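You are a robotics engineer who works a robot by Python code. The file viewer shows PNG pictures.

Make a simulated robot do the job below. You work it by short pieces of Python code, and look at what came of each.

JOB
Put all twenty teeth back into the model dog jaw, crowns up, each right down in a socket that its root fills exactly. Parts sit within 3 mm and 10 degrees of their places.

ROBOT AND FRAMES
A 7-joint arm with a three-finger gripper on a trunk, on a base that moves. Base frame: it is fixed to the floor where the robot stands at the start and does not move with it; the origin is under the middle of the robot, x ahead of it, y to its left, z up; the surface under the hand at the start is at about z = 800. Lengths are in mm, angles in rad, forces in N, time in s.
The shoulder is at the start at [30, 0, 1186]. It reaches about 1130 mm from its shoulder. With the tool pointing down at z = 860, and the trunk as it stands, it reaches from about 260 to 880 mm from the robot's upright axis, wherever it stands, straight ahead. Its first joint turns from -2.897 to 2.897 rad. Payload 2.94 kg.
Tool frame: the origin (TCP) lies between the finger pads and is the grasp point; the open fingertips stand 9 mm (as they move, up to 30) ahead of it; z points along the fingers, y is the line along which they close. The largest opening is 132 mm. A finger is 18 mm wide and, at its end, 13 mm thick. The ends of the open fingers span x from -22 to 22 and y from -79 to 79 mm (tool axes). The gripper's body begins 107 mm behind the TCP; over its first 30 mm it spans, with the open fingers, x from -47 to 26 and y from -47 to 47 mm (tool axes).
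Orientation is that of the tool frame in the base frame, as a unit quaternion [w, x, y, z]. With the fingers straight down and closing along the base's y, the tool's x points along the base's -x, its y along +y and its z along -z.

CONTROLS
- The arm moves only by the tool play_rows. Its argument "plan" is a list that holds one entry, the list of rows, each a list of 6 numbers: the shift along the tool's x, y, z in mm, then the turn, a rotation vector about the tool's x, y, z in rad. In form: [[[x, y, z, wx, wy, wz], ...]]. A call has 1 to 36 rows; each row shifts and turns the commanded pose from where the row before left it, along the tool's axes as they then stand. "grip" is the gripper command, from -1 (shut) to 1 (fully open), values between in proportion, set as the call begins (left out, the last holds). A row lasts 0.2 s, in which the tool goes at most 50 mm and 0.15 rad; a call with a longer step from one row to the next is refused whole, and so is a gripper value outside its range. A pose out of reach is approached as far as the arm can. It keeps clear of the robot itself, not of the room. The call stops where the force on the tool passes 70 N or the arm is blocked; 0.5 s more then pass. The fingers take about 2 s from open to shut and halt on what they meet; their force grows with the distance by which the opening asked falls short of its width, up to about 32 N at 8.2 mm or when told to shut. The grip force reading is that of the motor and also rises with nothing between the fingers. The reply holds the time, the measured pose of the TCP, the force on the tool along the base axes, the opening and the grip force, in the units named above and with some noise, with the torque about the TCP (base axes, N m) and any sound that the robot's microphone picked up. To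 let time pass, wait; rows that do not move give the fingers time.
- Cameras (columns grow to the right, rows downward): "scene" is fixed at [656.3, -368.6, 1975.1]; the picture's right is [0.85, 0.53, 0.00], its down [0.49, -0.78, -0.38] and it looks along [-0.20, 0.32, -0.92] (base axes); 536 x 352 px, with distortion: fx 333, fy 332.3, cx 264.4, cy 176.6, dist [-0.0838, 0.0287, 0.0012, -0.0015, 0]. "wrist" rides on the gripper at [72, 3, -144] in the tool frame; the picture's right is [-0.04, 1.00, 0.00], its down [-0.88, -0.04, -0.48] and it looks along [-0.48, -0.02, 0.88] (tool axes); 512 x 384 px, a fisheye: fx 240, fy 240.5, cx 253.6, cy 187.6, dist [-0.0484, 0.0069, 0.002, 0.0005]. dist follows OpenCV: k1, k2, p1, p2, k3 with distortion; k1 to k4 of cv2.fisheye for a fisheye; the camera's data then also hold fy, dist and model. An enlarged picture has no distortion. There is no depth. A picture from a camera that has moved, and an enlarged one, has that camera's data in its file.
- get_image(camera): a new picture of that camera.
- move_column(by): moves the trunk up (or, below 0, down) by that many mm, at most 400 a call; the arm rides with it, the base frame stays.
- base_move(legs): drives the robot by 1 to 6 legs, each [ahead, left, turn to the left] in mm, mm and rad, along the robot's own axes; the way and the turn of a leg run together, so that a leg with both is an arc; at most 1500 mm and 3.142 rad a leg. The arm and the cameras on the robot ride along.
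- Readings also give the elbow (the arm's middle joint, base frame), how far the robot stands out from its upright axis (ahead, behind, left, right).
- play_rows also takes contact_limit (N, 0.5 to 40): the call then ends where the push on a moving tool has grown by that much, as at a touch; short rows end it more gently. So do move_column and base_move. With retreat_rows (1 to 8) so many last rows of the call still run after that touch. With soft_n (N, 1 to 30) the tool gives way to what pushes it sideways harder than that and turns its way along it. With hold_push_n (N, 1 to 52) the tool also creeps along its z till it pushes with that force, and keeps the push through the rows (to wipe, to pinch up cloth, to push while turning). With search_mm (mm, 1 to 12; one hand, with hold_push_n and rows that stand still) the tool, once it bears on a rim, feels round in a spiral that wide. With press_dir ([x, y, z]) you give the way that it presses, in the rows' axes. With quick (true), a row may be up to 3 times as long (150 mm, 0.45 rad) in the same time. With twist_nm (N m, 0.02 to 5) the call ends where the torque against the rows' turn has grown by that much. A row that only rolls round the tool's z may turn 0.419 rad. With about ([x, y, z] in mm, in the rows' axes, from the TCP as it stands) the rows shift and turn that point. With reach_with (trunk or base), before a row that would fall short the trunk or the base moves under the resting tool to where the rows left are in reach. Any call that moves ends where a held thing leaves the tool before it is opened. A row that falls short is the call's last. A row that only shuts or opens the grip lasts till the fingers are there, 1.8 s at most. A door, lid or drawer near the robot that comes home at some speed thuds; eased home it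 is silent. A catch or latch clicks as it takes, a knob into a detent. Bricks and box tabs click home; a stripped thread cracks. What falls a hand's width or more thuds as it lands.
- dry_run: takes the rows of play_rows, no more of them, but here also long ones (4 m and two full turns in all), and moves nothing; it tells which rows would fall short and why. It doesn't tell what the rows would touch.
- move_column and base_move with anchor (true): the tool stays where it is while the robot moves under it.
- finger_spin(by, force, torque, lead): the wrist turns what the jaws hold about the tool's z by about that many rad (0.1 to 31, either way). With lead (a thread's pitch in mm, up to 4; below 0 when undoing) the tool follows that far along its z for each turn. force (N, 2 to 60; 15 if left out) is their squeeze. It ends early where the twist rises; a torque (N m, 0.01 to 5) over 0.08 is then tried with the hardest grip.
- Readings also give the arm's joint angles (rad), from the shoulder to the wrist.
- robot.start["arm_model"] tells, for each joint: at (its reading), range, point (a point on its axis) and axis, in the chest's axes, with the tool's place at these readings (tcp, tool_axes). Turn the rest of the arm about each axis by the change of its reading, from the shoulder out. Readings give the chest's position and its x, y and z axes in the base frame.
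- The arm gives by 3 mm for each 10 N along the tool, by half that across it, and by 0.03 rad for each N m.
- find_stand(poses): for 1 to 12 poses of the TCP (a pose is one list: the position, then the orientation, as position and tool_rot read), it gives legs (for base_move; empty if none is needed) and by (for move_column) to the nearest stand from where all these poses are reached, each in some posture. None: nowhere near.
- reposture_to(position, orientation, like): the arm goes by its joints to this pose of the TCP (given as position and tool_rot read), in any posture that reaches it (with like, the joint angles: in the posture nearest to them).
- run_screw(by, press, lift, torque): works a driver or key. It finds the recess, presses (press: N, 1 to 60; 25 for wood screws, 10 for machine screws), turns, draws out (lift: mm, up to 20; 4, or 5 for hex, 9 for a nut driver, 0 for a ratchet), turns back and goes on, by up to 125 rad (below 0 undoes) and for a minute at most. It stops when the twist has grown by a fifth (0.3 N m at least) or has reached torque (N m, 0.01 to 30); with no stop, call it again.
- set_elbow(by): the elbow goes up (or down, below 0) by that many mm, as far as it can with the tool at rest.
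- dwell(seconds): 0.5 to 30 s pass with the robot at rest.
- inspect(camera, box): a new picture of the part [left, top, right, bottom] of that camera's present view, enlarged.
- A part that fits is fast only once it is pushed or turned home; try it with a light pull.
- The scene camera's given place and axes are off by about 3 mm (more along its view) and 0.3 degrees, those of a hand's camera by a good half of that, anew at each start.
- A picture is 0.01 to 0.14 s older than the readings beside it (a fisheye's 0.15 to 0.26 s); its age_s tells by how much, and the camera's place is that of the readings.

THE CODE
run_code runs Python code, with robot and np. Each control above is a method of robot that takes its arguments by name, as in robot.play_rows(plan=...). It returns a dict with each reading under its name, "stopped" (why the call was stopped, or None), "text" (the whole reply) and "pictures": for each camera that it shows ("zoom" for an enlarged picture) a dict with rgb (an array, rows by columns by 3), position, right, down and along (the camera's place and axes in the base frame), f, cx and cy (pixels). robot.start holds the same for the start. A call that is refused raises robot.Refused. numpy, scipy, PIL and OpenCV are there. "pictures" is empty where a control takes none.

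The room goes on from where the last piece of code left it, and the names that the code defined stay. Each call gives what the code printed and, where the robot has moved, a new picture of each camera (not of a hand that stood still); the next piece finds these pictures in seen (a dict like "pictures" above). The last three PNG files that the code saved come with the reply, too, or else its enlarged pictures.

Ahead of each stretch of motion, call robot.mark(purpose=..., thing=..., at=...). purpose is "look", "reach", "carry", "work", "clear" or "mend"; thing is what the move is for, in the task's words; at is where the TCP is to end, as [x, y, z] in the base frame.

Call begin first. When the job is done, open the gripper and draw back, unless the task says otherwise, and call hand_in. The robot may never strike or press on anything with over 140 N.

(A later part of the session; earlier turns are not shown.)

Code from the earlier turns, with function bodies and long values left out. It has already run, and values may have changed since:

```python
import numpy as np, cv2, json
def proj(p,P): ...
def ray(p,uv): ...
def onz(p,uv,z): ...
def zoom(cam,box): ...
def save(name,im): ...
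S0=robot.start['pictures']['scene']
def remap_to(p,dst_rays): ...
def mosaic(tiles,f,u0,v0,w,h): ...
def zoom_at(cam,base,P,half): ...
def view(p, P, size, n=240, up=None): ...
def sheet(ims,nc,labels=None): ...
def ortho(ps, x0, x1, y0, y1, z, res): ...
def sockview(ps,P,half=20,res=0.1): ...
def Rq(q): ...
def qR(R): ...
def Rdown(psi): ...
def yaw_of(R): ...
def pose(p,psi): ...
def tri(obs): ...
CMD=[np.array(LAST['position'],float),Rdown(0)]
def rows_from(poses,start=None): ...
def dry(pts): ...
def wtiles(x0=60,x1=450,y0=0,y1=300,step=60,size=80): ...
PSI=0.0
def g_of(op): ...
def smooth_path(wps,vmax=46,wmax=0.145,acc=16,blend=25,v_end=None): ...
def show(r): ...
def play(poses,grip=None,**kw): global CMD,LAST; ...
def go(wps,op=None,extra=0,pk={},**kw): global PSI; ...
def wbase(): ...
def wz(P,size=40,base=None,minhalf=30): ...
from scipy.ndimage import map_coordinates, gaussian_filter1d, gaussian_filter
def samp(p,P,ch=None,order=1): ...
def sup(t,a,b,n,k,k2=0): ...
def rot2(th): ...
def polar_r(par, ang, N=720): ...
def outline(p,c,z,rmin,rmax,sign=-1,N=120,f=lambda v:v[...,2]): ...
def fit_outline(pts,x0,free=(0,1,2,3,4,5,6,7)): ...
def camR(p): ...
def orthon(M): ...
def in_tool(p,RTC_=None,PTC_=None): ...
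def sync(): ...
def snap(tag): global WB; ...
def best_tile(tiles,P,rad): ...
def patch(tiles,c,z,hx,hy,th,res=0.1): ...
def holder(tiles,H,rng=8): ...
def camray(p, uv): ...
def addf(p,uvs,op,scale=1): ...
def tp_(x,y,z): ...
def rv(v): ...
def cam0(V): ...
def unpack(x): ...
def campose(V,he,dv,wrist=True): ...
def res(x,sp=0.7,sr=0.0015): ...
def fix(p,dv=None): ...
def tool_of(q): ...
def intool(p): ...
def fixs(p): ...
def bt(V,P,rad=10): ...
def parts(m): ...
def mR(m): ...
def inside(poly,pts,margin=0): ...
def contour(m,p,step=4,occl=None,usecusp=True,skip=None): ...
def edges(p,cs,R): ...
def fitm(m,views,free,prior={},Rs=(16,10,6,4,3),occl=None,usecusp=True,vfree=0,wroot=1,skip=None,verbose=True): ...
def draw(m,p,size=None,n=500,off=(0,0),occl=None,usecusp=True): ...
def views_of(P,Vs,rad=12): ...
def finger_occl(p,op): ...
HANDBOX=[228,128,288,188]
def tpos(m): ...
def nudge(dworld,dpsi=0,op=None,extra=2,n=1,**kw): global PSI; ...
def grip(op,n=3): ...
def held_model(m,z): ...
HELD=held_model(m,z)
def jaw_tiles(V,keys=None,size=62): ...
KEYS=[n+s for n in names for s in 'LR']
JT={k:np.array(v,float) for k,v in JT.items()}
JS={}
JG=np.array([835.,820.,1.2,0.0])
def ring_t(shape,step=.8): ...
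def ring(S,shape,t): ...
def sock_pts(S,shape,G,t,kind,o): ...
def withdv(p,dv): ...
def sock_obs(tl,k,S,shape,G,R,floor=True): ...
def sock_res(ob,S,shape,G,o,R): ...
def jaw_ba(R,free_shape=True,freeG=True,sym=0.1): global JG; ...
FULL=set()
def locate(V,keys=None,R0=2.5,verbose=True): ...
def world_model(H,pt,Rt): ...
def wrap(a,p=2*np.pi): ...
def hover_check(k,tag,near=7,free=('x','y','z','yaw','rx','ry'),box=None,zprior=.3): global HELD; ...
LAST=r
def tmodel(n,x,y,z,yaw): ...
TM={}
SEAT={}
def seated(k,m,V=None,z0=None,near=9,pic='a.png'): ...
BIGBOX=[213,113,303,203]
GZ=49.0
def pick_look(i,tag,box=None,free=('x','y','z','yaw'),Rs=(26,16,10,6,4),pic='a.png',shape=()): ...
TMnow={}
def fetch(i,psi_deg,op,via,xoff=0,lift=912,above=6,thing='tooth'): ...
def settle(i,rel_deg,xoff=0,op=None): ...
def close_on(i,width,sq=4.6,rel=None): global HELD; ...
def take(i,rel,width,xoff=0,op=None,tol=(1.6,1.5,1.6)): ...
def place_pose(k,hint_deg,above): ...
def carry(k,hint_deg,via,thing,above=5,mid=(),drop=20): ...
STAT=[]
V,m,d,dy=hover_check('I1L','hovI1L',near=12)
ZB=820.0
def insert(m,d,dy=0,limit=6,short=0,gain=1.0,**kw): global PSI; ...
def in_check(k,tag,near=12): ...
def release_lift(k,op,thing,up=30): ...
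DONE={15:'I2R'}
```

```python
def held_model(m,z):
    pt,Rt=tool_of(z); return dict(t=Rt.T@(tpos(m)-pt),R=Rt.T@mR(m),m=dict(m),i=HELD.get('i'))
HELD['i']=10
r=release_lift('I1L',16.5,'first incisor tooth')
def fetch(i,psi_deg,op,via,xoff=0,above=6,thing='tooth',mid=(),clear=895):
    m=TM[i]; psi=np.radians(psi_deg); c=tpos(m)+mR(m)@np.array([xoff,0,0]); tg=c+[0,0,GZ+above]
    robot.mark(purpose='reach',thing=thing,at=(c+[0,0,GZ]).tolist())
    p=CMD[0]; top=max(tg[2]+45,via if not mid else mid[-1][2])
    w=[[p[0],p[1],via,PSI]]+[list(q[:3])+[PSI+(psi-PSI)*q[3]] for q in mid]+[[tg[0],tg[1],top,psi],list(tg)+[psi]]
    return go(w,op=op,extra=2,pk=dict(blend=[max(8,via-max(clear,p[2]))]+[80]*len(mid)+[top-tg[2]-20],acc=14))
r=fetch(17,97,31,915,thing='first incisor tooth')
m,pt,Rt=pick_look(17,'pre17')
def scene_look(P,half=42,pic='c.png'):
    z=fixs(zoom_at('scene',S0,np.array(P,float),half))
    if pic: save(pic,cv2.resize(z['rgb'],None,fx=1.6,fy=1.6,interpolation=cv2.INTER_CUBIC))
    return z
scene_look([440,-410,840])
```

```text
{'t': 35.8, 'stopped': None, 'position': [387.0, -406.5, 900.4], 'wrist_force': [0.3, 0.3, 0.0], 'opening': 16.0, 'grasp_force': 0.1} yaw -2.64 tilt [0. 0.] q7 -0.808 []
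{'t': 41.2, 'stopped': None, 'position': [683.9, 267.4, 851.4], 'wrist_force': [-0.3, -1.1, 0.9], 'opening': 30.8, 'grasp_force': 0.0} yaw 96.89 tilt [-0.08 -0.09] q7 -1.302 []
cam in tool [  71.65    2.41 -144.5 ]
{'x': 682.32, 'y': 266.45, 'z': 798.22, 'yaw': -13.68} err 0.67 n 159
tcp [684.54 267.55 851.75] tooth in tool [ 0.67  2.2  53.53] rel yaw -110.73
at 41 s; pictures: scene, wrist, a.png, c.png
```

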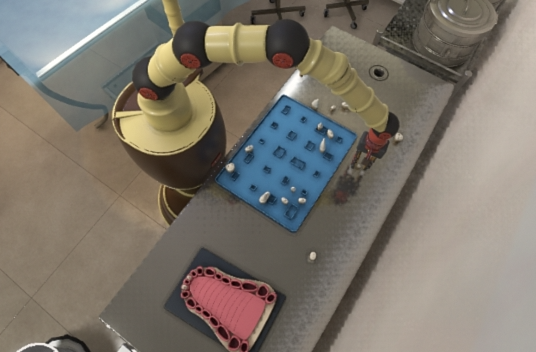

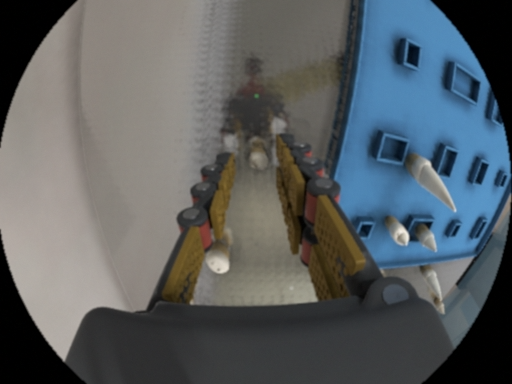

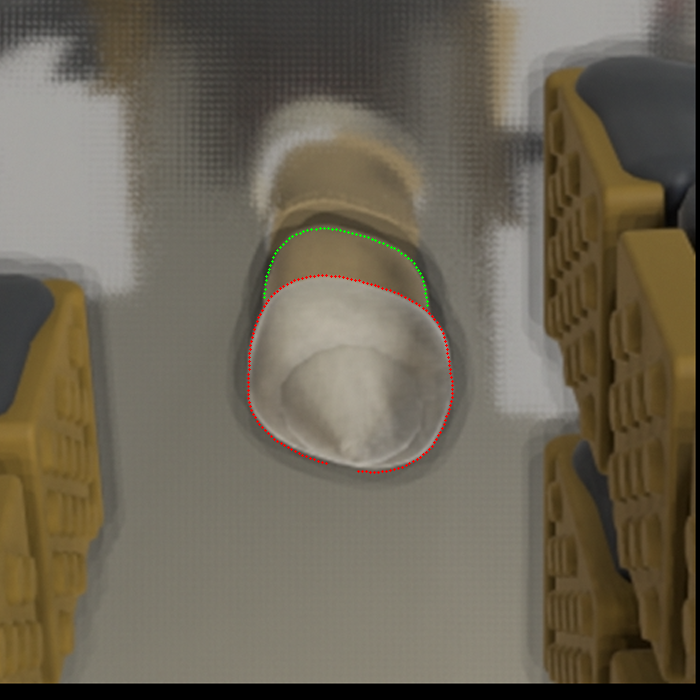

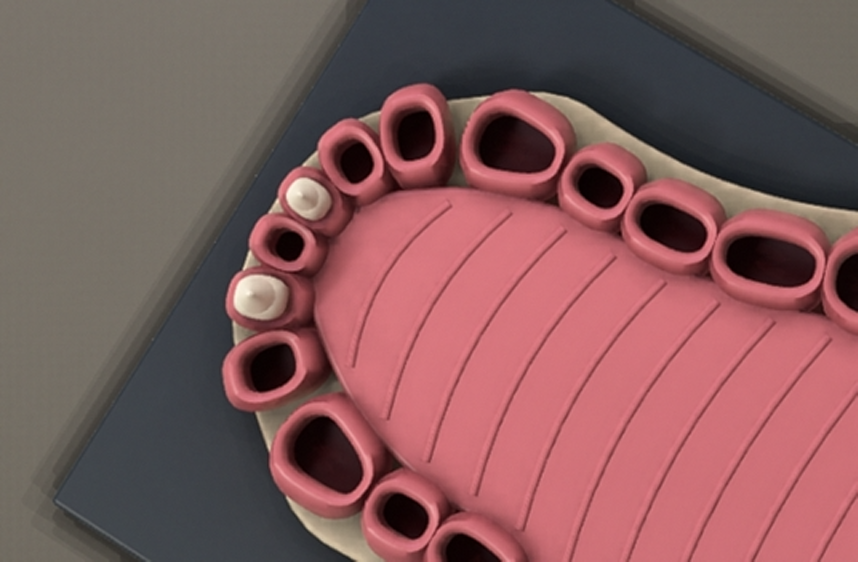

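```python
def take(i,rel,width,xoff=0,op=None,tol=(1.5,1.5,1.6),ytol=4):
    settle(i,rel,xoff,op)
    TM[i]=TMnow[i][0]
    m,pt,Rt=pick_look(i,'at%d'%i)
    e=Rt.T@(tpos(m)+mR(m)@np.array([xoff,0,0])-pt)-[0,0,GZ]
    ey=np.degrees(wrap(m['yaw']-np.radians(rel)-yaw_of(Rt),np.pi))
    if (np.abs(e)<tol).all() and abs(ey)<ytol: return close_on(i,width)
    print('NOT CLOSED',e.round(2),ey)
m=take(17,-90,13.0,op=24)
```

```text
settle [-2.22 -1.1  -4.52] -20.73
{'t': 42.8, 'stopped': None, 'position': [680.7, 265.4, 849.5], 'wrist_force': [-0.5, 0.7, -0.4], 'opening': 24.0, 'grasp_force': 0.1} yaw 76.19 tilt [ 0.07 -0.09] q7 -0.941 []
cam in tool [  71.69    2.9  -143.32]
{'x': 683.7, 'y': 266.36, 'z': 798.22, 'yaw': -13.95} err 0.51 n 155
tcp [681.   265.34 849.23] tooth in tool [-1.8 -2.5 51. ] rel yaw -90.16
NOT CLOSED [-1.8 -2.5  2. ] -0.15951185037043034
at 43 s; pictures: scene, wrist, a.png
```

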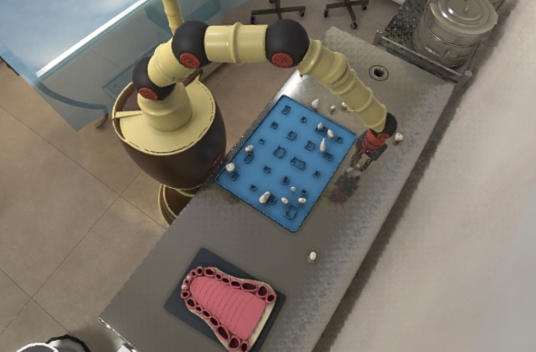

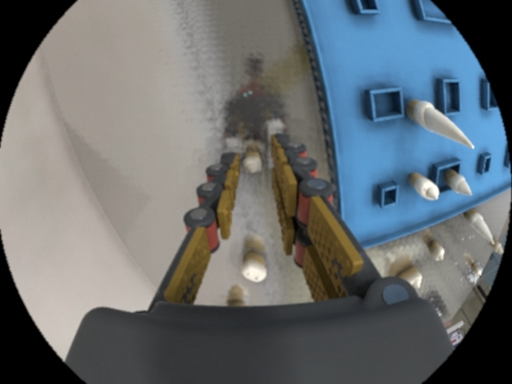

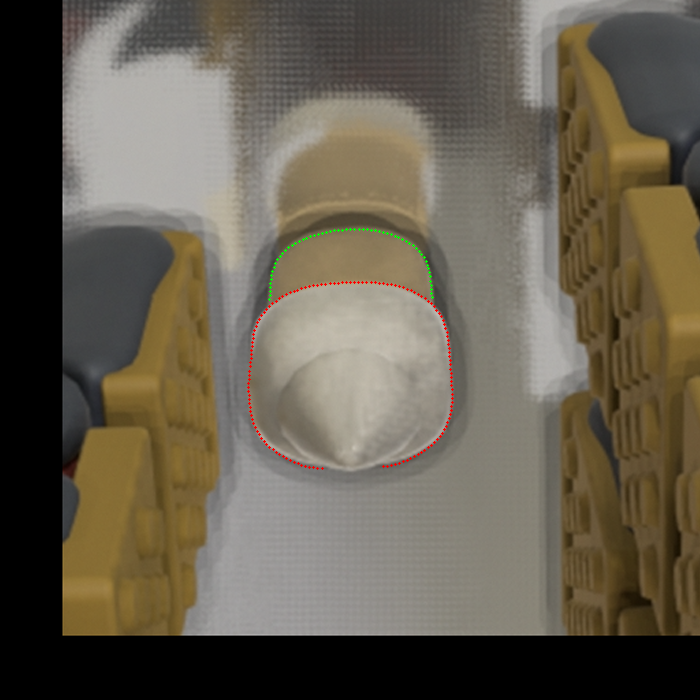

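```python
CHAIN=np.array([680.5,266.1,848.9]); ERR=[('pick','init',np.zeros(3))]*3+[('jaw','init',np.zeros(3))]*2; RHO=0.45; PT=CMD[0].copy()
_play0=play
def play(poses,grip=None,**kw):
    global CHAIN,PT
    dlt=np.array(poses[-1][0])-CMD[0]
    r=_play0(poses,grip=grip,**kw); CHAIN=CHAIN+dlt; PT=CMD[0].copy()
    if r['stopped']:
        CHAIN=np.array(r['position'],float); CMD[0]=CHAIN.copy(); PT=CHAIN.copy(); ERR[:]=[(a,'reset',np.zeros(3)) for a in('pick','jaw')]
    return r
def note_true(pt,tag=''):
    global PT
    reg='jaw' if pt[1]<-250 else 'pick'; e=pt-CHAIN
    if ERR[-1][1]==('t',LAST['t']): ERR.pop()
    ERR.append((reg,('t',LAST['t']),e))
    E=ERR[-24:]; w=np.array([(1 if a==reg else .3)*.93**j for j,(a,_,_) in enumerate(E[::-1])]); b=(np.array([x[2] for x in E[::-1]])*w[:,None]).sum(0)/w.sum()
    PT=pt.copy(); CMD[0]=pt-(1-RHO)*(e-b); print('   dev',(e-b).round(2),'bias',b.round(2))
def nudge(dworld,dpsi=0,op=None,extra=2,n=1,**kw):
    global PSI
    p0=CMD[0].copy(); p1=PT+dworld; poses=[(p0+(p1-p0)*(i+1)/n,Rdown(PSI+dpsi*(i+1)/n)) for i in range(n)]; PSI+=dpsi
    return play(poses+[poses[-1]]*extra,grip=None if op is None else g_of(op),**kw)
def insert(m,d,dy=0,limit=6,short=0,**kw):
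    global PSI
    p0=CMD[0].copy(); PSI+=dy; R=Rdown(PSI); p1=PT+np.r_[d,0]
    h=m['z']-JG[0]; depth=m['z']-ZB-short
    z1=max(h-2,0.2); q=p1-[0,0,z1]; poses=[(p0+(q-p0)*[.65,.65,.5],R),(q,R)] if h>3 else [(q,R)]
    zs=[z1]
    while zs[-1]<depth-.01: zs.append(min(depth,zs[-1]+(2.2 if len(zs)<4 else 3.5)))
    poses+=[(p1-[0,0,z_],R) for z_ in zs[1:]]; poses+=[poses[-1]]*2
    r=play(poses,contact_limit=limit,**kw); print('aim z %.1f'%poses[-1][0][2],'mean force',r.get('mean force')); return r
def noted(f):
    def g(*a,**k):
        out=f(*a,**k); note_true(CMD[0].copy()); return out
    return g
pick_look=noted(pick_look); close_on=noted(close_on); hover_check=noted(hover_check); in_check=noted(in_check)
def settle(i,rel_deg,xoff=0,op=None):
    m,z=TMnow[i]; pt,Rt=tool_of(z); c=tpos(m)+mR(m)@np.array([xoff,0,0])
    dpsi=wrap(m['yaw']-np.radians(rel_deg)-yaw_of(Rt),np.pi); d=c+[0,0,GZ]-pt
    print('settle',d.round(2),np.degrees(dpsi).round(2))
    return nudge(d,dpsi,n=max(1 if np.linalg.norm(d)<4 else 2,int(abs(dpsi)/.1)+1),op=op)
note_true(tool_of(TMnow[17][1])[0])
m=take(17,-90,13.0)
```

```text
dev [ 0.37 -0.56  0.24] bias [ 0.13 -0.2   0.09]
settle [ 2.7   1.02 -2.01] -0.16
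{'t': 43.5, 'stopped': None, 'position': [682.2, 267.0, 846.3], 'wrist_force': [0.4, -0.7, -0.3], 'opening': 24.0, 'grasp_force': 0.0} yaw 76.19 tilt [-0.09 -0.07] q7 -0.941 []
cam in tool [  72.67    1.63 -143.38]
{'x': 682.49, 'y': 267.12, 'z': 798.22, 'yaw': -13.96} err 0.54 n 157
tcp [683.26 266.33 846.11] tooth in tool [-0.7   0.86 47.9 ] rel yaw -90.18
   dev [-0.21 -0.22 -0.78] bias [ 0.07 -0.26 -0.13]
{'t': 44.6, 'stopped': None, 'position': [683.5, 266.0, 846.3], 'wrist_force': [-1.1, -0.9, -0.2], 'opening': 11.9, 'grasp_force': 11.8} yaw 76.19 tilt [-0.18 -0.14] q7 -0.941 []
cam in tool [  71.6     3.67 -144.57]
{'x': 682.95, 'y': 266.47, 'z': 798.19, 'yaw': -14.87, 'rx': 0.02, 'ry': -0.59} err 0.54 n 90
in hand [-0.52  0.64 48.18] rel yaw -91.19 axis [0.5 0.6]
   dev [ 0.04 -0.36 -0.42] bias [ 0.08 -0.35 -0.23]
at 45 s; pictures: scene, wrist, a.png, b.png
```

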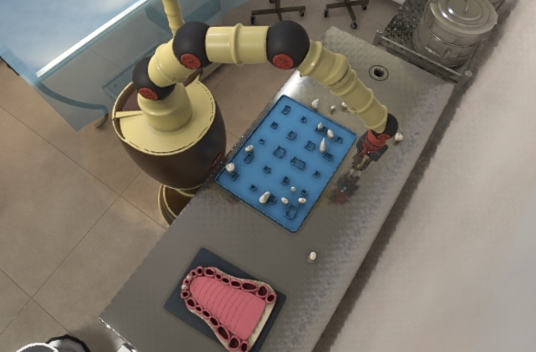

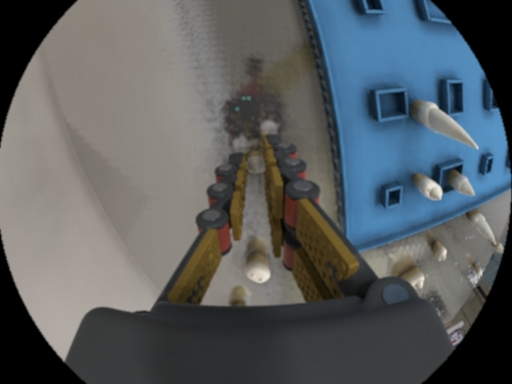

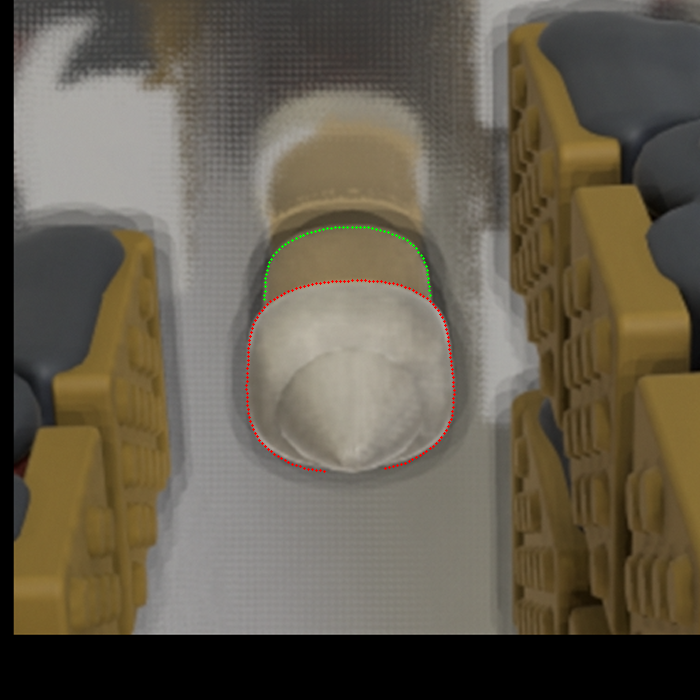

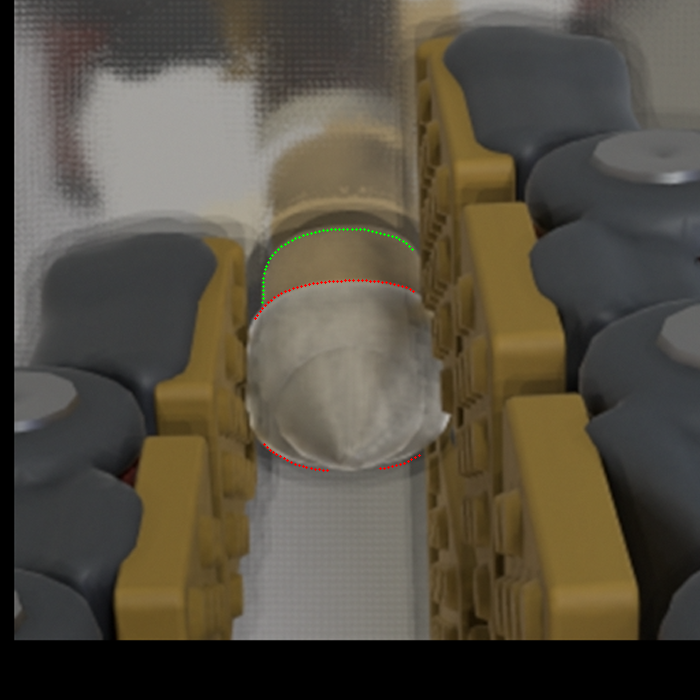

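```python
HELD['i']=17
r=carry('I1R',99,922,'first incisor tooth',above=7)
V,m,d,dy=hover_check('I1R','hovI1R',near=12)
```

```text
to [ 388.3 -422.4  891.4] 100.8
{'t': 50.3, 'stopped': None, 'position': [387.0, -420.2, 890.5], 'wrist_force': [0.0, 0.8, 0.8], 'opening': 11.9, 'grasp_force': 11.3} yaw 100.87 tilt [ 0. -0.] q7 -2.632 []
cam in tool [  73.84    3.08 -143.6 ]
11 tiles
located [-1.35  1.03  0.46] [ 0.03  0.01 -0.02] med 0.056 inl 533 / 604 ['I1R', 'I2L', 'I3R', 'CL', 'CR', 'P1L', 'P1R', 'P2L', 'P2R', 'P3L', 'P3R']
{'x': 386.19, 'y': -420.05, 'z': 842.54, 'yaw': 9.87, 'rx': 1.82, 'ry': -0.79} err 0.30 n 94
tcp [ 386.89 -420.88  890.83] in hand [-0.97  0.49 48.29] to go [ 1.35 -1.91] dyaw -0.25 above rim 6.28
   dev [-0.97  0.85 -0.67] bias [-0.31  0.12 -0.36]
at 50 s; pictures: scene, wrist, a.png
```

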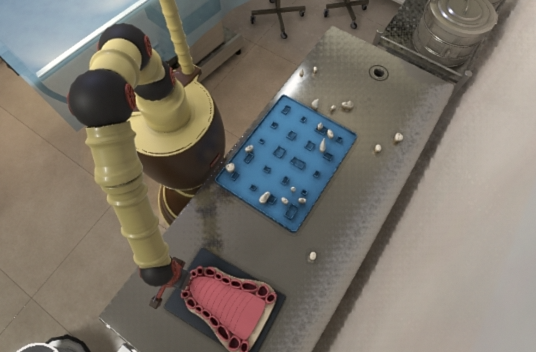

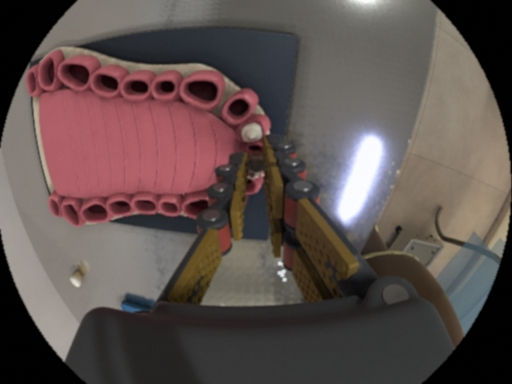

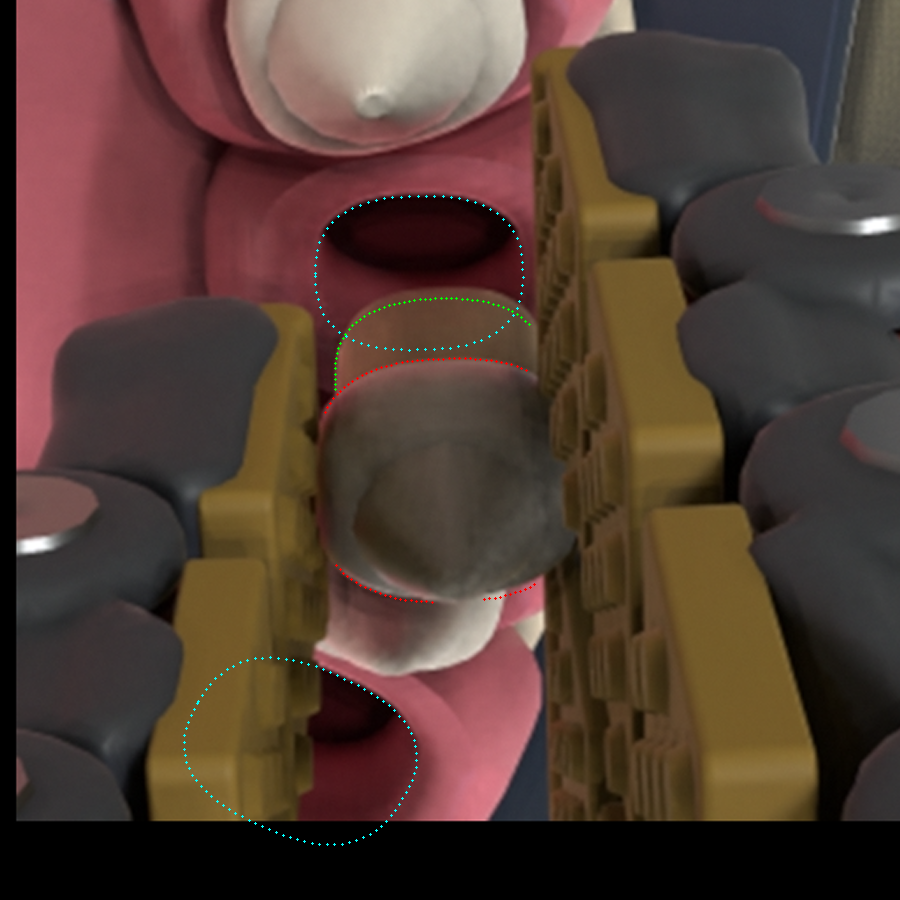

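```python
def edges(p,cs,R):
    im=p['rgb'].astype(np.float32); out=[]
    L=np.log(im+20); 
    F=[(L[...,1]-L[...,2])*260,np.sqrt(im.min(2)+5)*24,np.sqrt(im.min(2)+5)*24]
    t=np.arange(-R-3,R+3.01,.25)
    for k,(i,j,w,pt,nn) in enumerate(cs):
        if len(pt)==0: out.append((pt,np.zeros(0))); continue
        v=0
        for o in(-3,-1.5,0,1.5,3):
            q=pt[:,None]+t[None,:,None]*nn[:,None]+o*nn[:,None,::-1]*[1,-1]
            v=v+map_coordinates(F[k],[q[...,1],q[...,0]],order=1,mode='nearest')/5
        g=-gaussian_filter1d(v,4,axis=1,order=1)*4
        sc_=g*np.exp(-.5*(t/(R*.9))**2); sc_[:,np.abs(t)>R]=-1; jj=sc_.argmax(1)
        for _ in range(6):
            ii=np.arange(len(jj)); up=g[ii,np.minimum(jj+1,len(t)-1)]>g[ii,jj]; dn=g[ii,np.maximum(jj-1,0)]>g[ii,jj]; jj=jj+up-(dn&~up)
        gg=g[np.arange(len(jj)),jj]
        out.append((pt+t[jj][:,None]*nn,np.clip((gg-1.5)/4,0,1)))
    return out
HELD['t']=np.array([-.52,.64,48.18]); HELD['R']=Rdown(0).T@rv([0,0,np.radians(-91.19)])
z=fix(V['hand'],V['dv']); pt,Rt=tool_of(z); oc=finger_occl(z,LAST['opening'])
m=fitm(world_model(HELD,pt,Rt),[z],['x','y','z','yaw','rx','ry'],occl=[oc],Rs=(8,5,3),prior=dict(z=.2,rx=.01,ry=.01))
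HELD=held_model(m,z); d=JS['I1R'][:2]-tpos(m)[:2]; dy=wrap(JS['I1R'][2]-m['yaw'],np.pi); print(HELD['t'],d,np.degrees(dy))
save('a.png',draw(m,z,size=400,n=800,occl=oc))
ks=['I2R','I1L']
zz=fix(wz(np.r_[JS['I2R'][:2],845],30),V['dv'])
m2=fitm(dict(SEAT['I2R'],yaw=JS['I2R'][2]),[zz],['x','y','z','yaw'],Rs=(8,5,3),prior=dict(x=.05,y=.05,z=3),wroot=0,occl=[finger_occl(zz,LAST['opening'])])
save('b.png',draw(m2,zz,n=600))
```

```text
{'x': 386.09, 'y': -420.95, 'z': 842.62, 'yaw': 9.8, 'rx': -0.63, 'ry': -0.61} err 0.63 n 90
[-0.1051734   0.76090823 48.21375665] [ 1.44502229 -1.01953374] -0.1752705475291814
{'x': 392.6, 'y': -438.95, 'z': 820.72, 'yaw': 23.6} err 0.57 n 171
at 50 s; pictures: a.png, b.png
```

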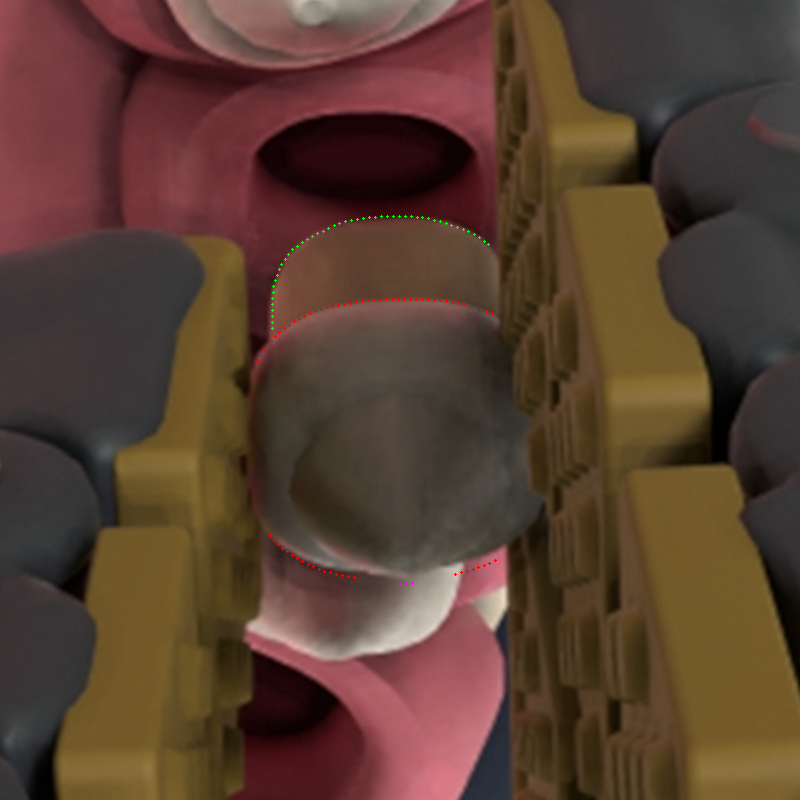

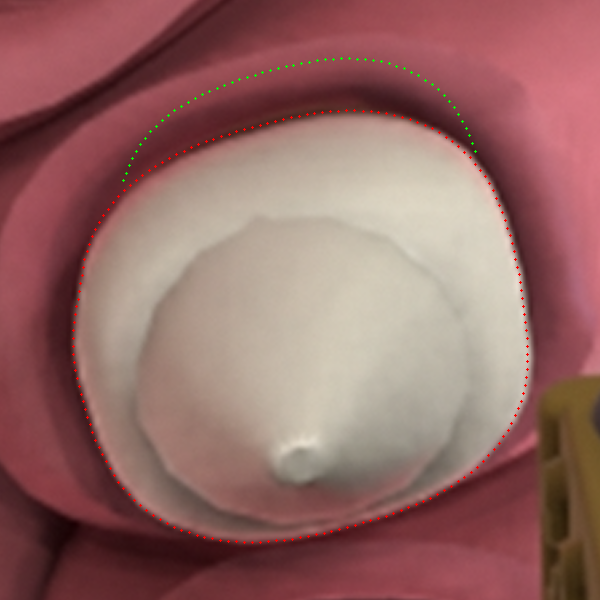

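```python
r=insert(m,d,dy,short=7)
mi=in_check('I1R','inI1R')
```

```text
{'t': 52.6, 'stopped': "stopped in row 9: the force on the tool changed by as much as was asked; the commanded pose now lies on the row's line, as far along as the tool got", 'position': [390.2, -422.9, 876.4], 'wrist_force': [-1.3, 0.1, 0.3], 'opening': 11.9, 'grasp_force': 11.0} yaw 100.87 tilt [-0.09  0.07] q7 -2.625 []
aim z 875.2 mean force [-1.58, 0.54, 4.7]
cam in tool [  71.7     3.72 -144.81]
11 tiles
located [-1.55  1.02 -0.75] [ 0.04  0.07 -0.11] med 0.044 inl 702 / 802 ['I2L', 'I3R', 'CR', 'CL', 'P1R', 'P1L', 'P2R', 'P2L', 'P3R', 'P3L', 'P4R', 'M1R', 'M2R']
{'x': 387.86, 'y': -421.62, 'z': 828.31} err 0.47 n 90
tcp [ 388.78 -421.67  876.7 ] bottom z 828.31 off [0.32 0.35] slip [-0.08  0.01  0.18]
   dev [-0.77  0.67  0.16] bias [-0.65  0.56  0.14]
at 53 s; pictures: scene, wrist, a.png
```

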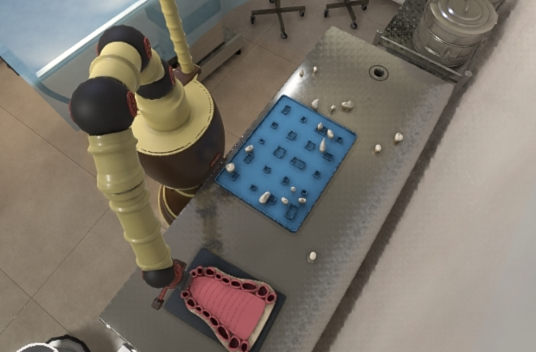

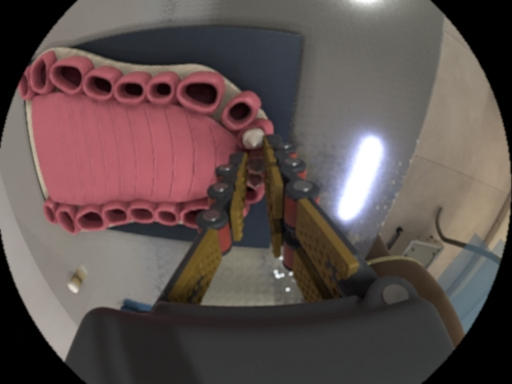

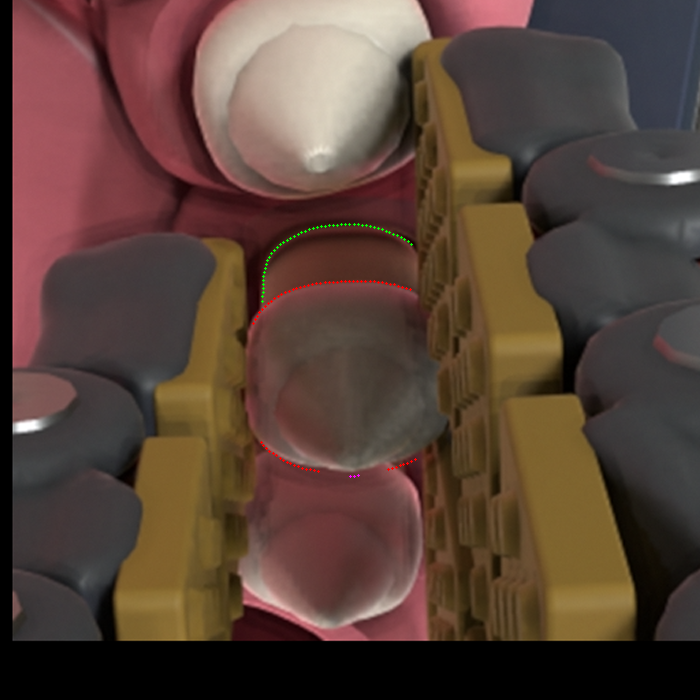

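```python
def release(k,op,thing):
    robot.mark(purpose='clear',thing=thing,at=(CMD[0]+[0,0,30]).tolist())
    FULL.add(k); DONE[HELD['i']]=k
    r=grip(op,2)
    V=snap('rel'+k); mm=HELD['m']; z0=zoom('wrist',HANDBOX if max(mm['a'],mm['b'])<11 else BIGBOX); V['hand']=z0; V['tiles']=[z0]
    ks=sorted([q for q in KEYS if q not in FULL],key=lambda q:np.linalg.norm(JS[q][:2]-JS[k][:2]))
    jaw_tiles(V,ks[:12])
    try: locate(V,ks,R0=3.2)
    except Exception as e: print('no locate',e); V['dv']=np.zeros(6)
    z=fix(z0,V['dv']); pt,Rt=tool_of(z); oc=finger_occl(z,r['opening']); uc=k[0]!='M'
    per=2*np.pi if abs(JT[k[:-1]][3])>.1 else np.pi
    best=None
    for zz in (820.3,825):
        m=dict(mm,x=JS[k][0],y=JS[k][1],z=zz,rx=0,ry=0,yaw=mm['yaw']+wrap(JS[k][2]-mm['yaw'],per))
        m=fitm(m,[z],['x','y','z','yaw'],occl=[oc],Rs=(10,7,5,3),prior=dict(x=.02,y=.02,z=5,yaw=.005),wroot=0,usecusp=uc)
    SEAT[k]=m; CMD[0]=pt.copy(); note_true(pt)
    save('a.png',draw(m,z,size=512,n=700,occl=oc,usecusp=uc)); return m
ms=release('I1R',32,'first incisor tooth')
```

```text
{'t': 53.8, 'stopped': None, 'position': [390.3, -423.6, 876.8], 'wrist_force': [-0.3, -0.1, 0.3], 'opening': 31.4, 'grasp_force': 0.0} yaw 100.96 tilt [-0.25  0.06] q7 -2.625 []
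cam in tool [  71.52    3.38 -143.02]
11 tiles
located [-1.77  1.3   0.06] [ 0.05  0.05 -0.08] med 0.036 inl 759 / 807 ['I2L', 'I3R', 'I3L', 'CR', 'P1R', 'P1L', 'P2R', 'P2L', 'P3R', 'P3L', 'P4R', 'M1R', 'M2R']
{'x': 387.5, 'y': -421.97, 'z': 821.95, 'yaw': 9.7} err 0.98 n 154
{'x': 387.5, 'y': -421.97, 'z': 821.96, 'yaw': 9.7} err 0.98 n 154
   dev [-0.2   0.41 -0.25] bias [-0.75  0.76  0.01]
at 54 s; pictures: scene, wrist, a.png
```

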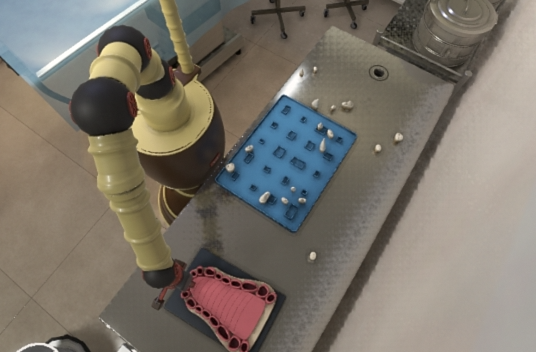

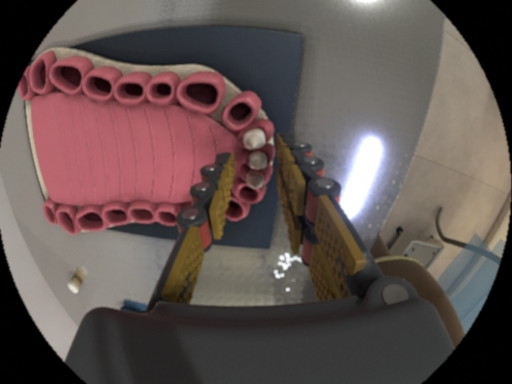

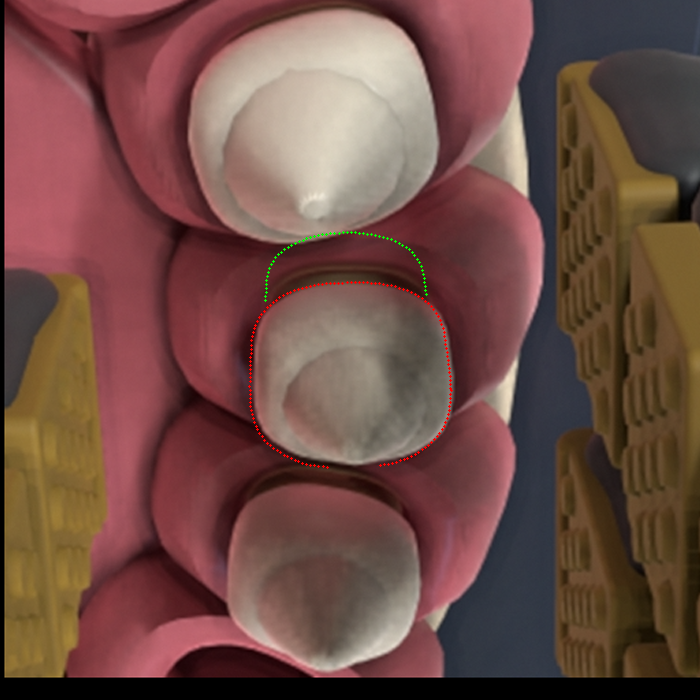

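```python
r=fetch(13,78.6,32,918,thing='second incisor tooth')
m,pt,Rt=pick_look(13,'pre13')
```

```text
{'t': 58.3, 'stopped': None, 'position': [515.4, 47.8, 857.3], 'wrist_force': [-0.2, -0.6, -0.8], 'opening': 31.4, 'grasp_force': 0.1} yaw 78.80 tilt [ 0.07 -0.09] q7 -1.278 []
cam in tool [  75.52    2.91 -143.01]
{'x': 518.25, 'y': 47.13, 'z': 802.01, 'yaw': -10.57} err 0.62 n 178
tcp [515.65  46.02 856.99] tooth in tool [-1.62 -2.22 54.99] rel yaw -89.41
   dev [-1.23 -2.08 -0.13] bias [-1.22 -0.94 -0.08]
at 58 s; pictures: scene, wrist, a.png
```

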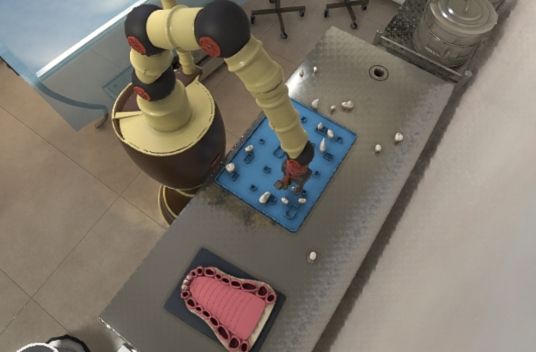

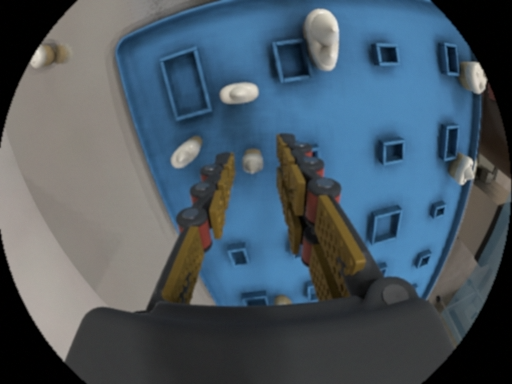

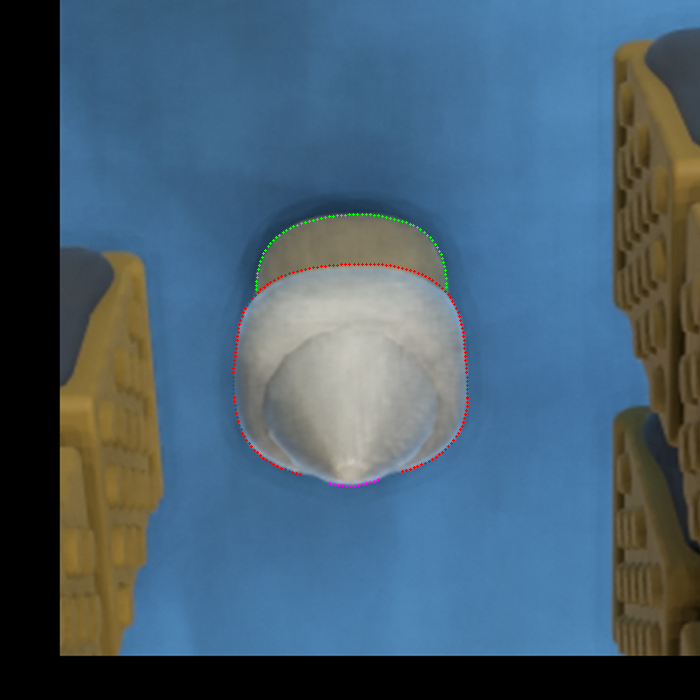

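```python
TVAR={i:(.4**2 if i in(9,10,11,12,13,14) else 1.3**2) for i in TM}; TEST={i:tpos(TM[i])[:2].copy() for i in TM}
def pick_look(i,tag,box=None,free=('x','y','z','yaw'),Rs=(26,16,10,6,4),pic='a.png',shape=(),upd=True):
    V=snap(tag); m0=TM[i]; box=box or (HANDBOX if max(m0['a'],m0['b'])<11 else BIGBOX)
    z0=zoom('wrist',box); V['hand']=z0; z=fix(z0); pc,Rt=tool_of(z)
    z=withdv(z,np.r_[(np.array(LAST['position'])-pc)*.5,0,0,0]); pt,Rt=tool_of(z); oc=finger_occl(z,LAST['opening'])
    uc=m0['type'][0]!='M'
    m=fitm(m0,[z],['x','y'],occl=[oc],Rs=(45,30,20),usecusp=uc,verbose=False)
    m=fitm(m,[z],list(free)+list(shape),occl=[oc],Rs=Rs,prior=dict(z=.12,yaw=.5),usecusp=uc)
    K=TVAR[i]/(TVAR[i]+.65**2); TEST[i]=TEST[i]+K*(tpos(m)[:2]-TEST[i]); TVAR[i]*=1-K
    dl=np.r_[TEST[i]-tpos(m)[:2],0]; z=withdv(z,np.r_[dl,0,0,0]); m['x'],m['y']=TEST[i]; pt=pt+dl
    TMnow[i]=(m,z); note_true(pt)
    print('tcp',pt.round(2),'tooth in tool',(Rt.T@(tpos(m)-pt)).round(2),'rel yaw %.2f'%np.degrees(wrap(m['yaw']-yaw_of(Rt))))
    if pic: save(pic,draw(m,z,size=512,n=700,occl=oc,usecusp=uc))
    return m,pt,Rt
def close_on(i,width,sq=4.6):
    global HELD
    m,z=TMnow[i]
    r=grip(width-sq,2)
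    V=snap('held%d'%i); z0=zoom('wrist',HANDBOX if max(m['a'],m['b'])<11 else BIGBOX); V['hand']=z0
    pt0,_=tool_of(z); z2=fix(z0); pc,Rt=tool_of(z2)
    pr=(pc+np.array(LAST['position']))/2; z2=withdv(z2,np.r_[pr*[.25,.25,.5]+pt0*[.75,.75,.5]-pc,0,0,0]); pt,Rt=tool_of(z2)
    oc=finger_occl(z2,r['opening']); uc=m['type'][0]!='M'
    m=fitm(m,[z2],['x','y'],occl=[oc],Rs=(20,12),usecusp=uc,verbose=False)
    m=fitm(m,[z2],['x','y','z','yaw','rx','ry'],occl=[oc],Rs=(10,6,4,3),prior=dict(z=.12,rx=.01,ry=.01,yaw=.5),usecusp=uc)
    HELD=held_model(m,z2); HELD['i']=i; note_true(pt)
    print('in hand',HELD['t'].round(2),'rel yaw %.2f'%np.degrees(wrap(m['yaw']-yaw_of(Rt))),'axis',np.degrees(HELD['R'][:2,2]).round(1))
    save('b.png',draw(m,z2,size=512,n=700,occl=oc,usecusp=uc)); return m
def take(i,rel,width,xoff=0,op=None,tol=(1.8,1.7,1.8),ytol=4,sq=4.6):
    settle(i,rel,xoff,op)
    TM[i]=TMnow[i][0]
    m,pt,Rt=pick_look(i,'at%d'%i)
    e=Rt.T@(tpos(m)+mR(m)@np.array([xoff,0,0])-pt)-[0,0,GZ]
    ey=np.degrees(wrap(m['yaw']-np.radians(rel)-yaw_of(Rt),np.pi))
    if (np.abs(e)<tol).all() and abs(ey)<ytol: return close_on(i,width,sq)
    print('NOT CLOSED',e.round(2),ey)
m,pt,Rt=pick_look(13,'pre13',pic=None)
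m=take(13,-90,15.2,op=25)
```

```text
cam in tool [  75.52    2.91 -143.01]
{'x': 518.25, 'y': 47.14, 'z': 802.01, 'yaw': -10.28} err 0.62 n 178
   dev [-1.66 -0.83 -0.13] bias [-1.5  -0.12 -0.08]
tcp [514.94  48.08 856.99] tooth in tool [-1.63 -2.22 54.98] rel yaw -89.12
settle [ 2.6   1.12 -5.98] 0.88
{'t': 59.3, 'stopped': None, 'position': [516.5, 50.2, 851.8], 'wrist_force': [0.4, 0.3, -0.6], 'opening': 25.1, 'grasp_force': 0.1} yaw 79.77 tilt [-0.09 -0.07] q7 -1.286 []
cam in tool [  73.57    2.9  -142.98]
{'x': 517.36, 'y': 50.82, 'z': 802.13, 'yaw': -11.02} err 0.68 n 187
   dev [-0.81 -1.16  0.22] bias [-1.85 -0.61  0.01]
tcp [517.13  47.93 851.39] tooth in tool [-1.82 -0.07 49.25] rel yaw -90.86
NOT CLOSED [-1.82 -0.07  0.25] -0.860158943042833
at 59 s; pictures: scene, wrist, a.png
```

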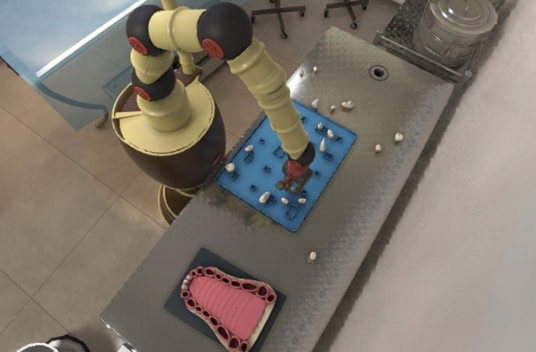

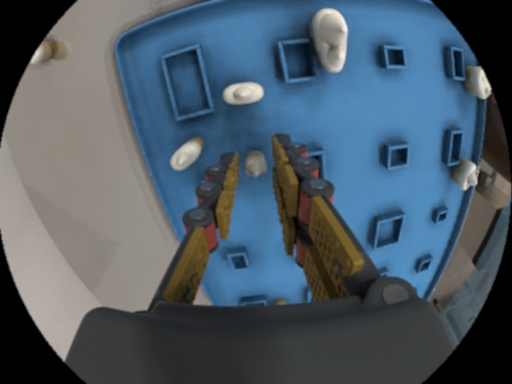

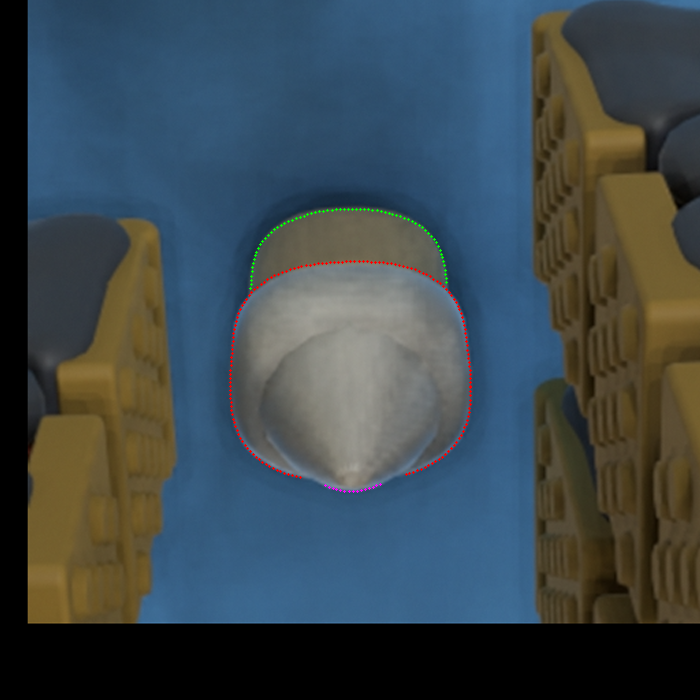

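```python
m=take(13,-90,15.2)
```

```text
settle [ 0.37  1.62 -0.26] -0.86
{'t': 60.0, 'stopped': None, 'position': [515.5, 49.1, 849.8], 'wrist_force': [-0.9, 0.8, 0.0], 'opening': 25.1, 'grasp_force': 0.1} yaw 78.97 tilt [-0.1  -0.23] q7 -1.267 []
cam in tool [  70.7     1.05 -144.79]
{'x': 517.71, 'y': 49.52, 'z': 802.15, 'yaw': -11.49} err 0.64 n 186
   dev [-0.76 -0.53 -0.57] bias [-2.1  -0.78 -0.17]
tcp [516.86  49.37 850.28] tooth in tool [-0.59 -0.69 48.13] rel yaw -90.54
{'t': 61.5, 'stopped': None, 'position': [516.0, 50.1, 852.3], 'wrist_force': [-0.7, 0.0, 2.4], 'opening': 15.5, 'grasp_force': 15.1} yaw 78.88 tilt [ 0.06 -0.25] q7 -1.272 []
cam in tool [  72.68    2.08 -141.81]
{'x': 516.87, 'y': 49.15, 'z': 802.06, 'yaw': -11.52, 'rx': -0.64, 'ry': -0.53} err 0.60 n 133
   dev [-0.59 -0.36 -0.  ] bias [-2.25 -0.88 -0.17]
in hand [ 0.15  0.13 48.79] rel yaw -90.64 axis [-0.4  0.4]
at 62 s; pictures: scene, wrist, a.png, b.png
```

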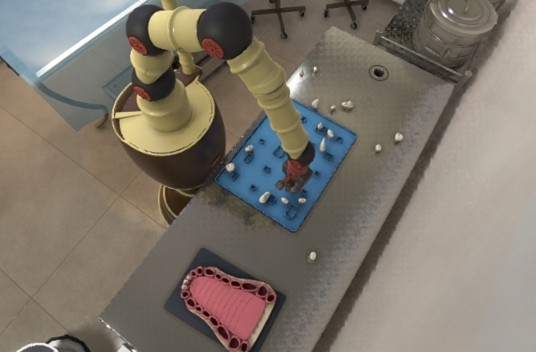

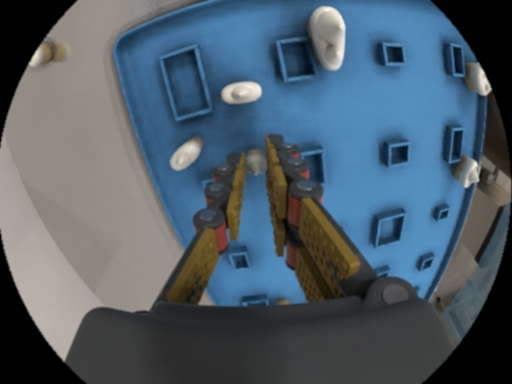

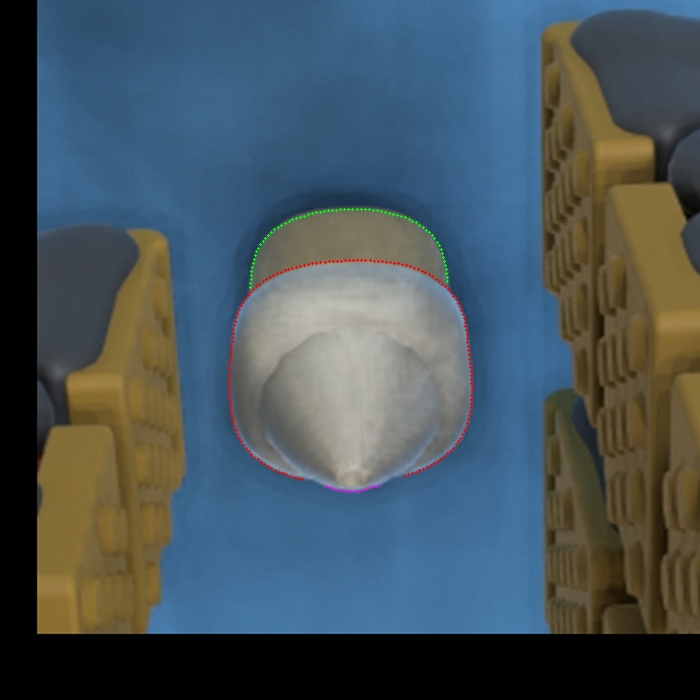

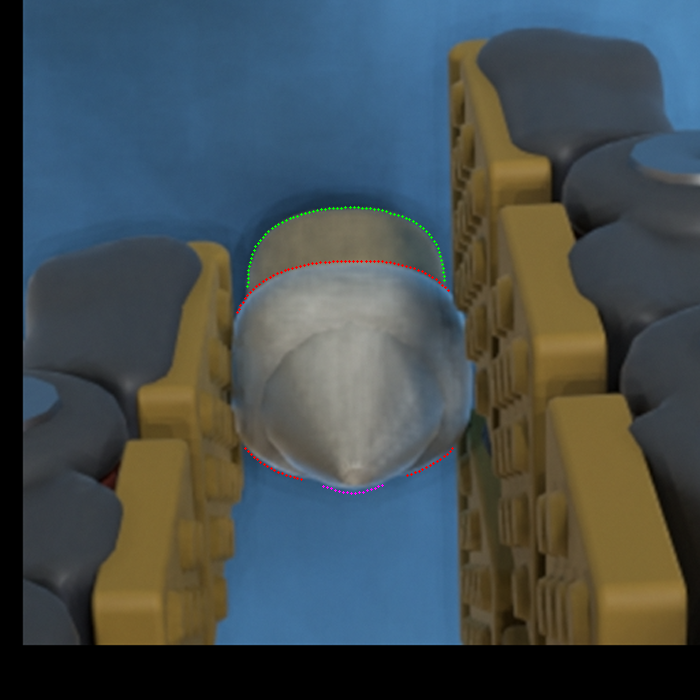

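```python
def hover_check(k,tag,near=12,free=('x','y','z','yaw','rx','ry'),zprior=.2):
    global HELD
    V=snap(tag); mm=HELD['m']; z0=zoom('wrist',HANDBOX if max(mm['a'],mm['b'])<11 else BIGBOX); V['hand']=z0
    ks=sorted([q for q in KEYS if q not in FULL],key=lambda q:np.linalg.norm(JS[q][:2]-JS[k][:2]))
    V['tiles']=[z0]; jaw_tiles(V,ks[:near])
    dv=locate(V,R0=3.2); z=fix(z0,dv); pt,Rt=tool_of(z); oc=finger_occl(z,LAST['opening']); uc=k[0]!='M'
    m=fitm(world_model(HELD,pt,Rt),[z],list(free),occl=[oc],Rs=(8,5,3),prior=dict(z=zprior,rx=.01,ry=.01),usecusp=uc)
    t0=HELD['t']; HELD=held_model(m,z)
    per=2*np.pi if abs(JT[k[:-1]][3])>.1 else np.pi
    d=JS[k][:2]-tpos(m)[:2]; dy=wrap(JS[k][2]-m['yaw'],per)
    print('tcp',pt.round(2),'in hand',HELD['t'].round(2),'change',(HELD['t']-t0).round(2),'to go',d.round(2),'dyaw %.2f'%np.degrees(dy),'above rim %.2f'%(m['z']-JG[0]))
    im=draw(m,z,size=512,n=800,occl=oc,usecusp=uc)
    uv=np.vstack([proj(z,a) for a in parts(m)]); c=(uv.min(0)+uv.max(0))/2
    for q in ks[:3]:
        P,_=ring(JS[q],JT[q[:-1]],ring_t(JT[q[:-1]],.5))
        for u in proj(z,np.c_[P,np.full(len(P),JG[0]-.8)]): cv2.circle(im,tuple(np.round((u-c)*800/512+400).astype(int).tolist()),1,(0,255,255),-1)
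    save('a.png',im); note_true(pt)
    return V,m,d,dy
r=carry('I2L',70,918,'second incisor tooth',above=6)
V,m,d,dy=hover_check('I2L','hovI2L')
```

```text
to [ 390.6 -388.4  891.1] 70.6
{'t': 65.7, 'stopped': None, 'position': [392.0, -387.5, 892.3], 'wrist_force': [-1.2, 0.4, -0.5], 'opening': 15.5, 'grasp_force': 14.9} yaw 71.04 tilt [0. 0.] q7 -2.058 []
cam in tool [  71.69    3.7  -143.4 ]
12 tiles
located [-1.11 -0.55 -0.07] [ 0.05  0.01 -0.14] med 0.057 inl 552 / 715 ['I2L', 'I3R', 'CR', 'P1L', 'P1R', 'P2L', 'P2R', 'P3L', 'P3R', 'P4L', 'M1L']
{'x': 391.12, 'y': -388.44, 'z': 842.92, 'yaw': -21.37, 'rx': -1.21, 'ry': -0.1} err 0.67 n 134
tcp [ 391.45 -388.15  891.83] in hand [ 0.31  0.22 48.92] change [0.16 0.09 0.13] to go [-0.74 -0.1 ] dyaw 1.33 above rim 6.65
   dev [-0.14 -0.63  0.51] bias [-1.48 -0.11  0.1 ]
at 66 s; pictures: scene, wrist, a.png
```

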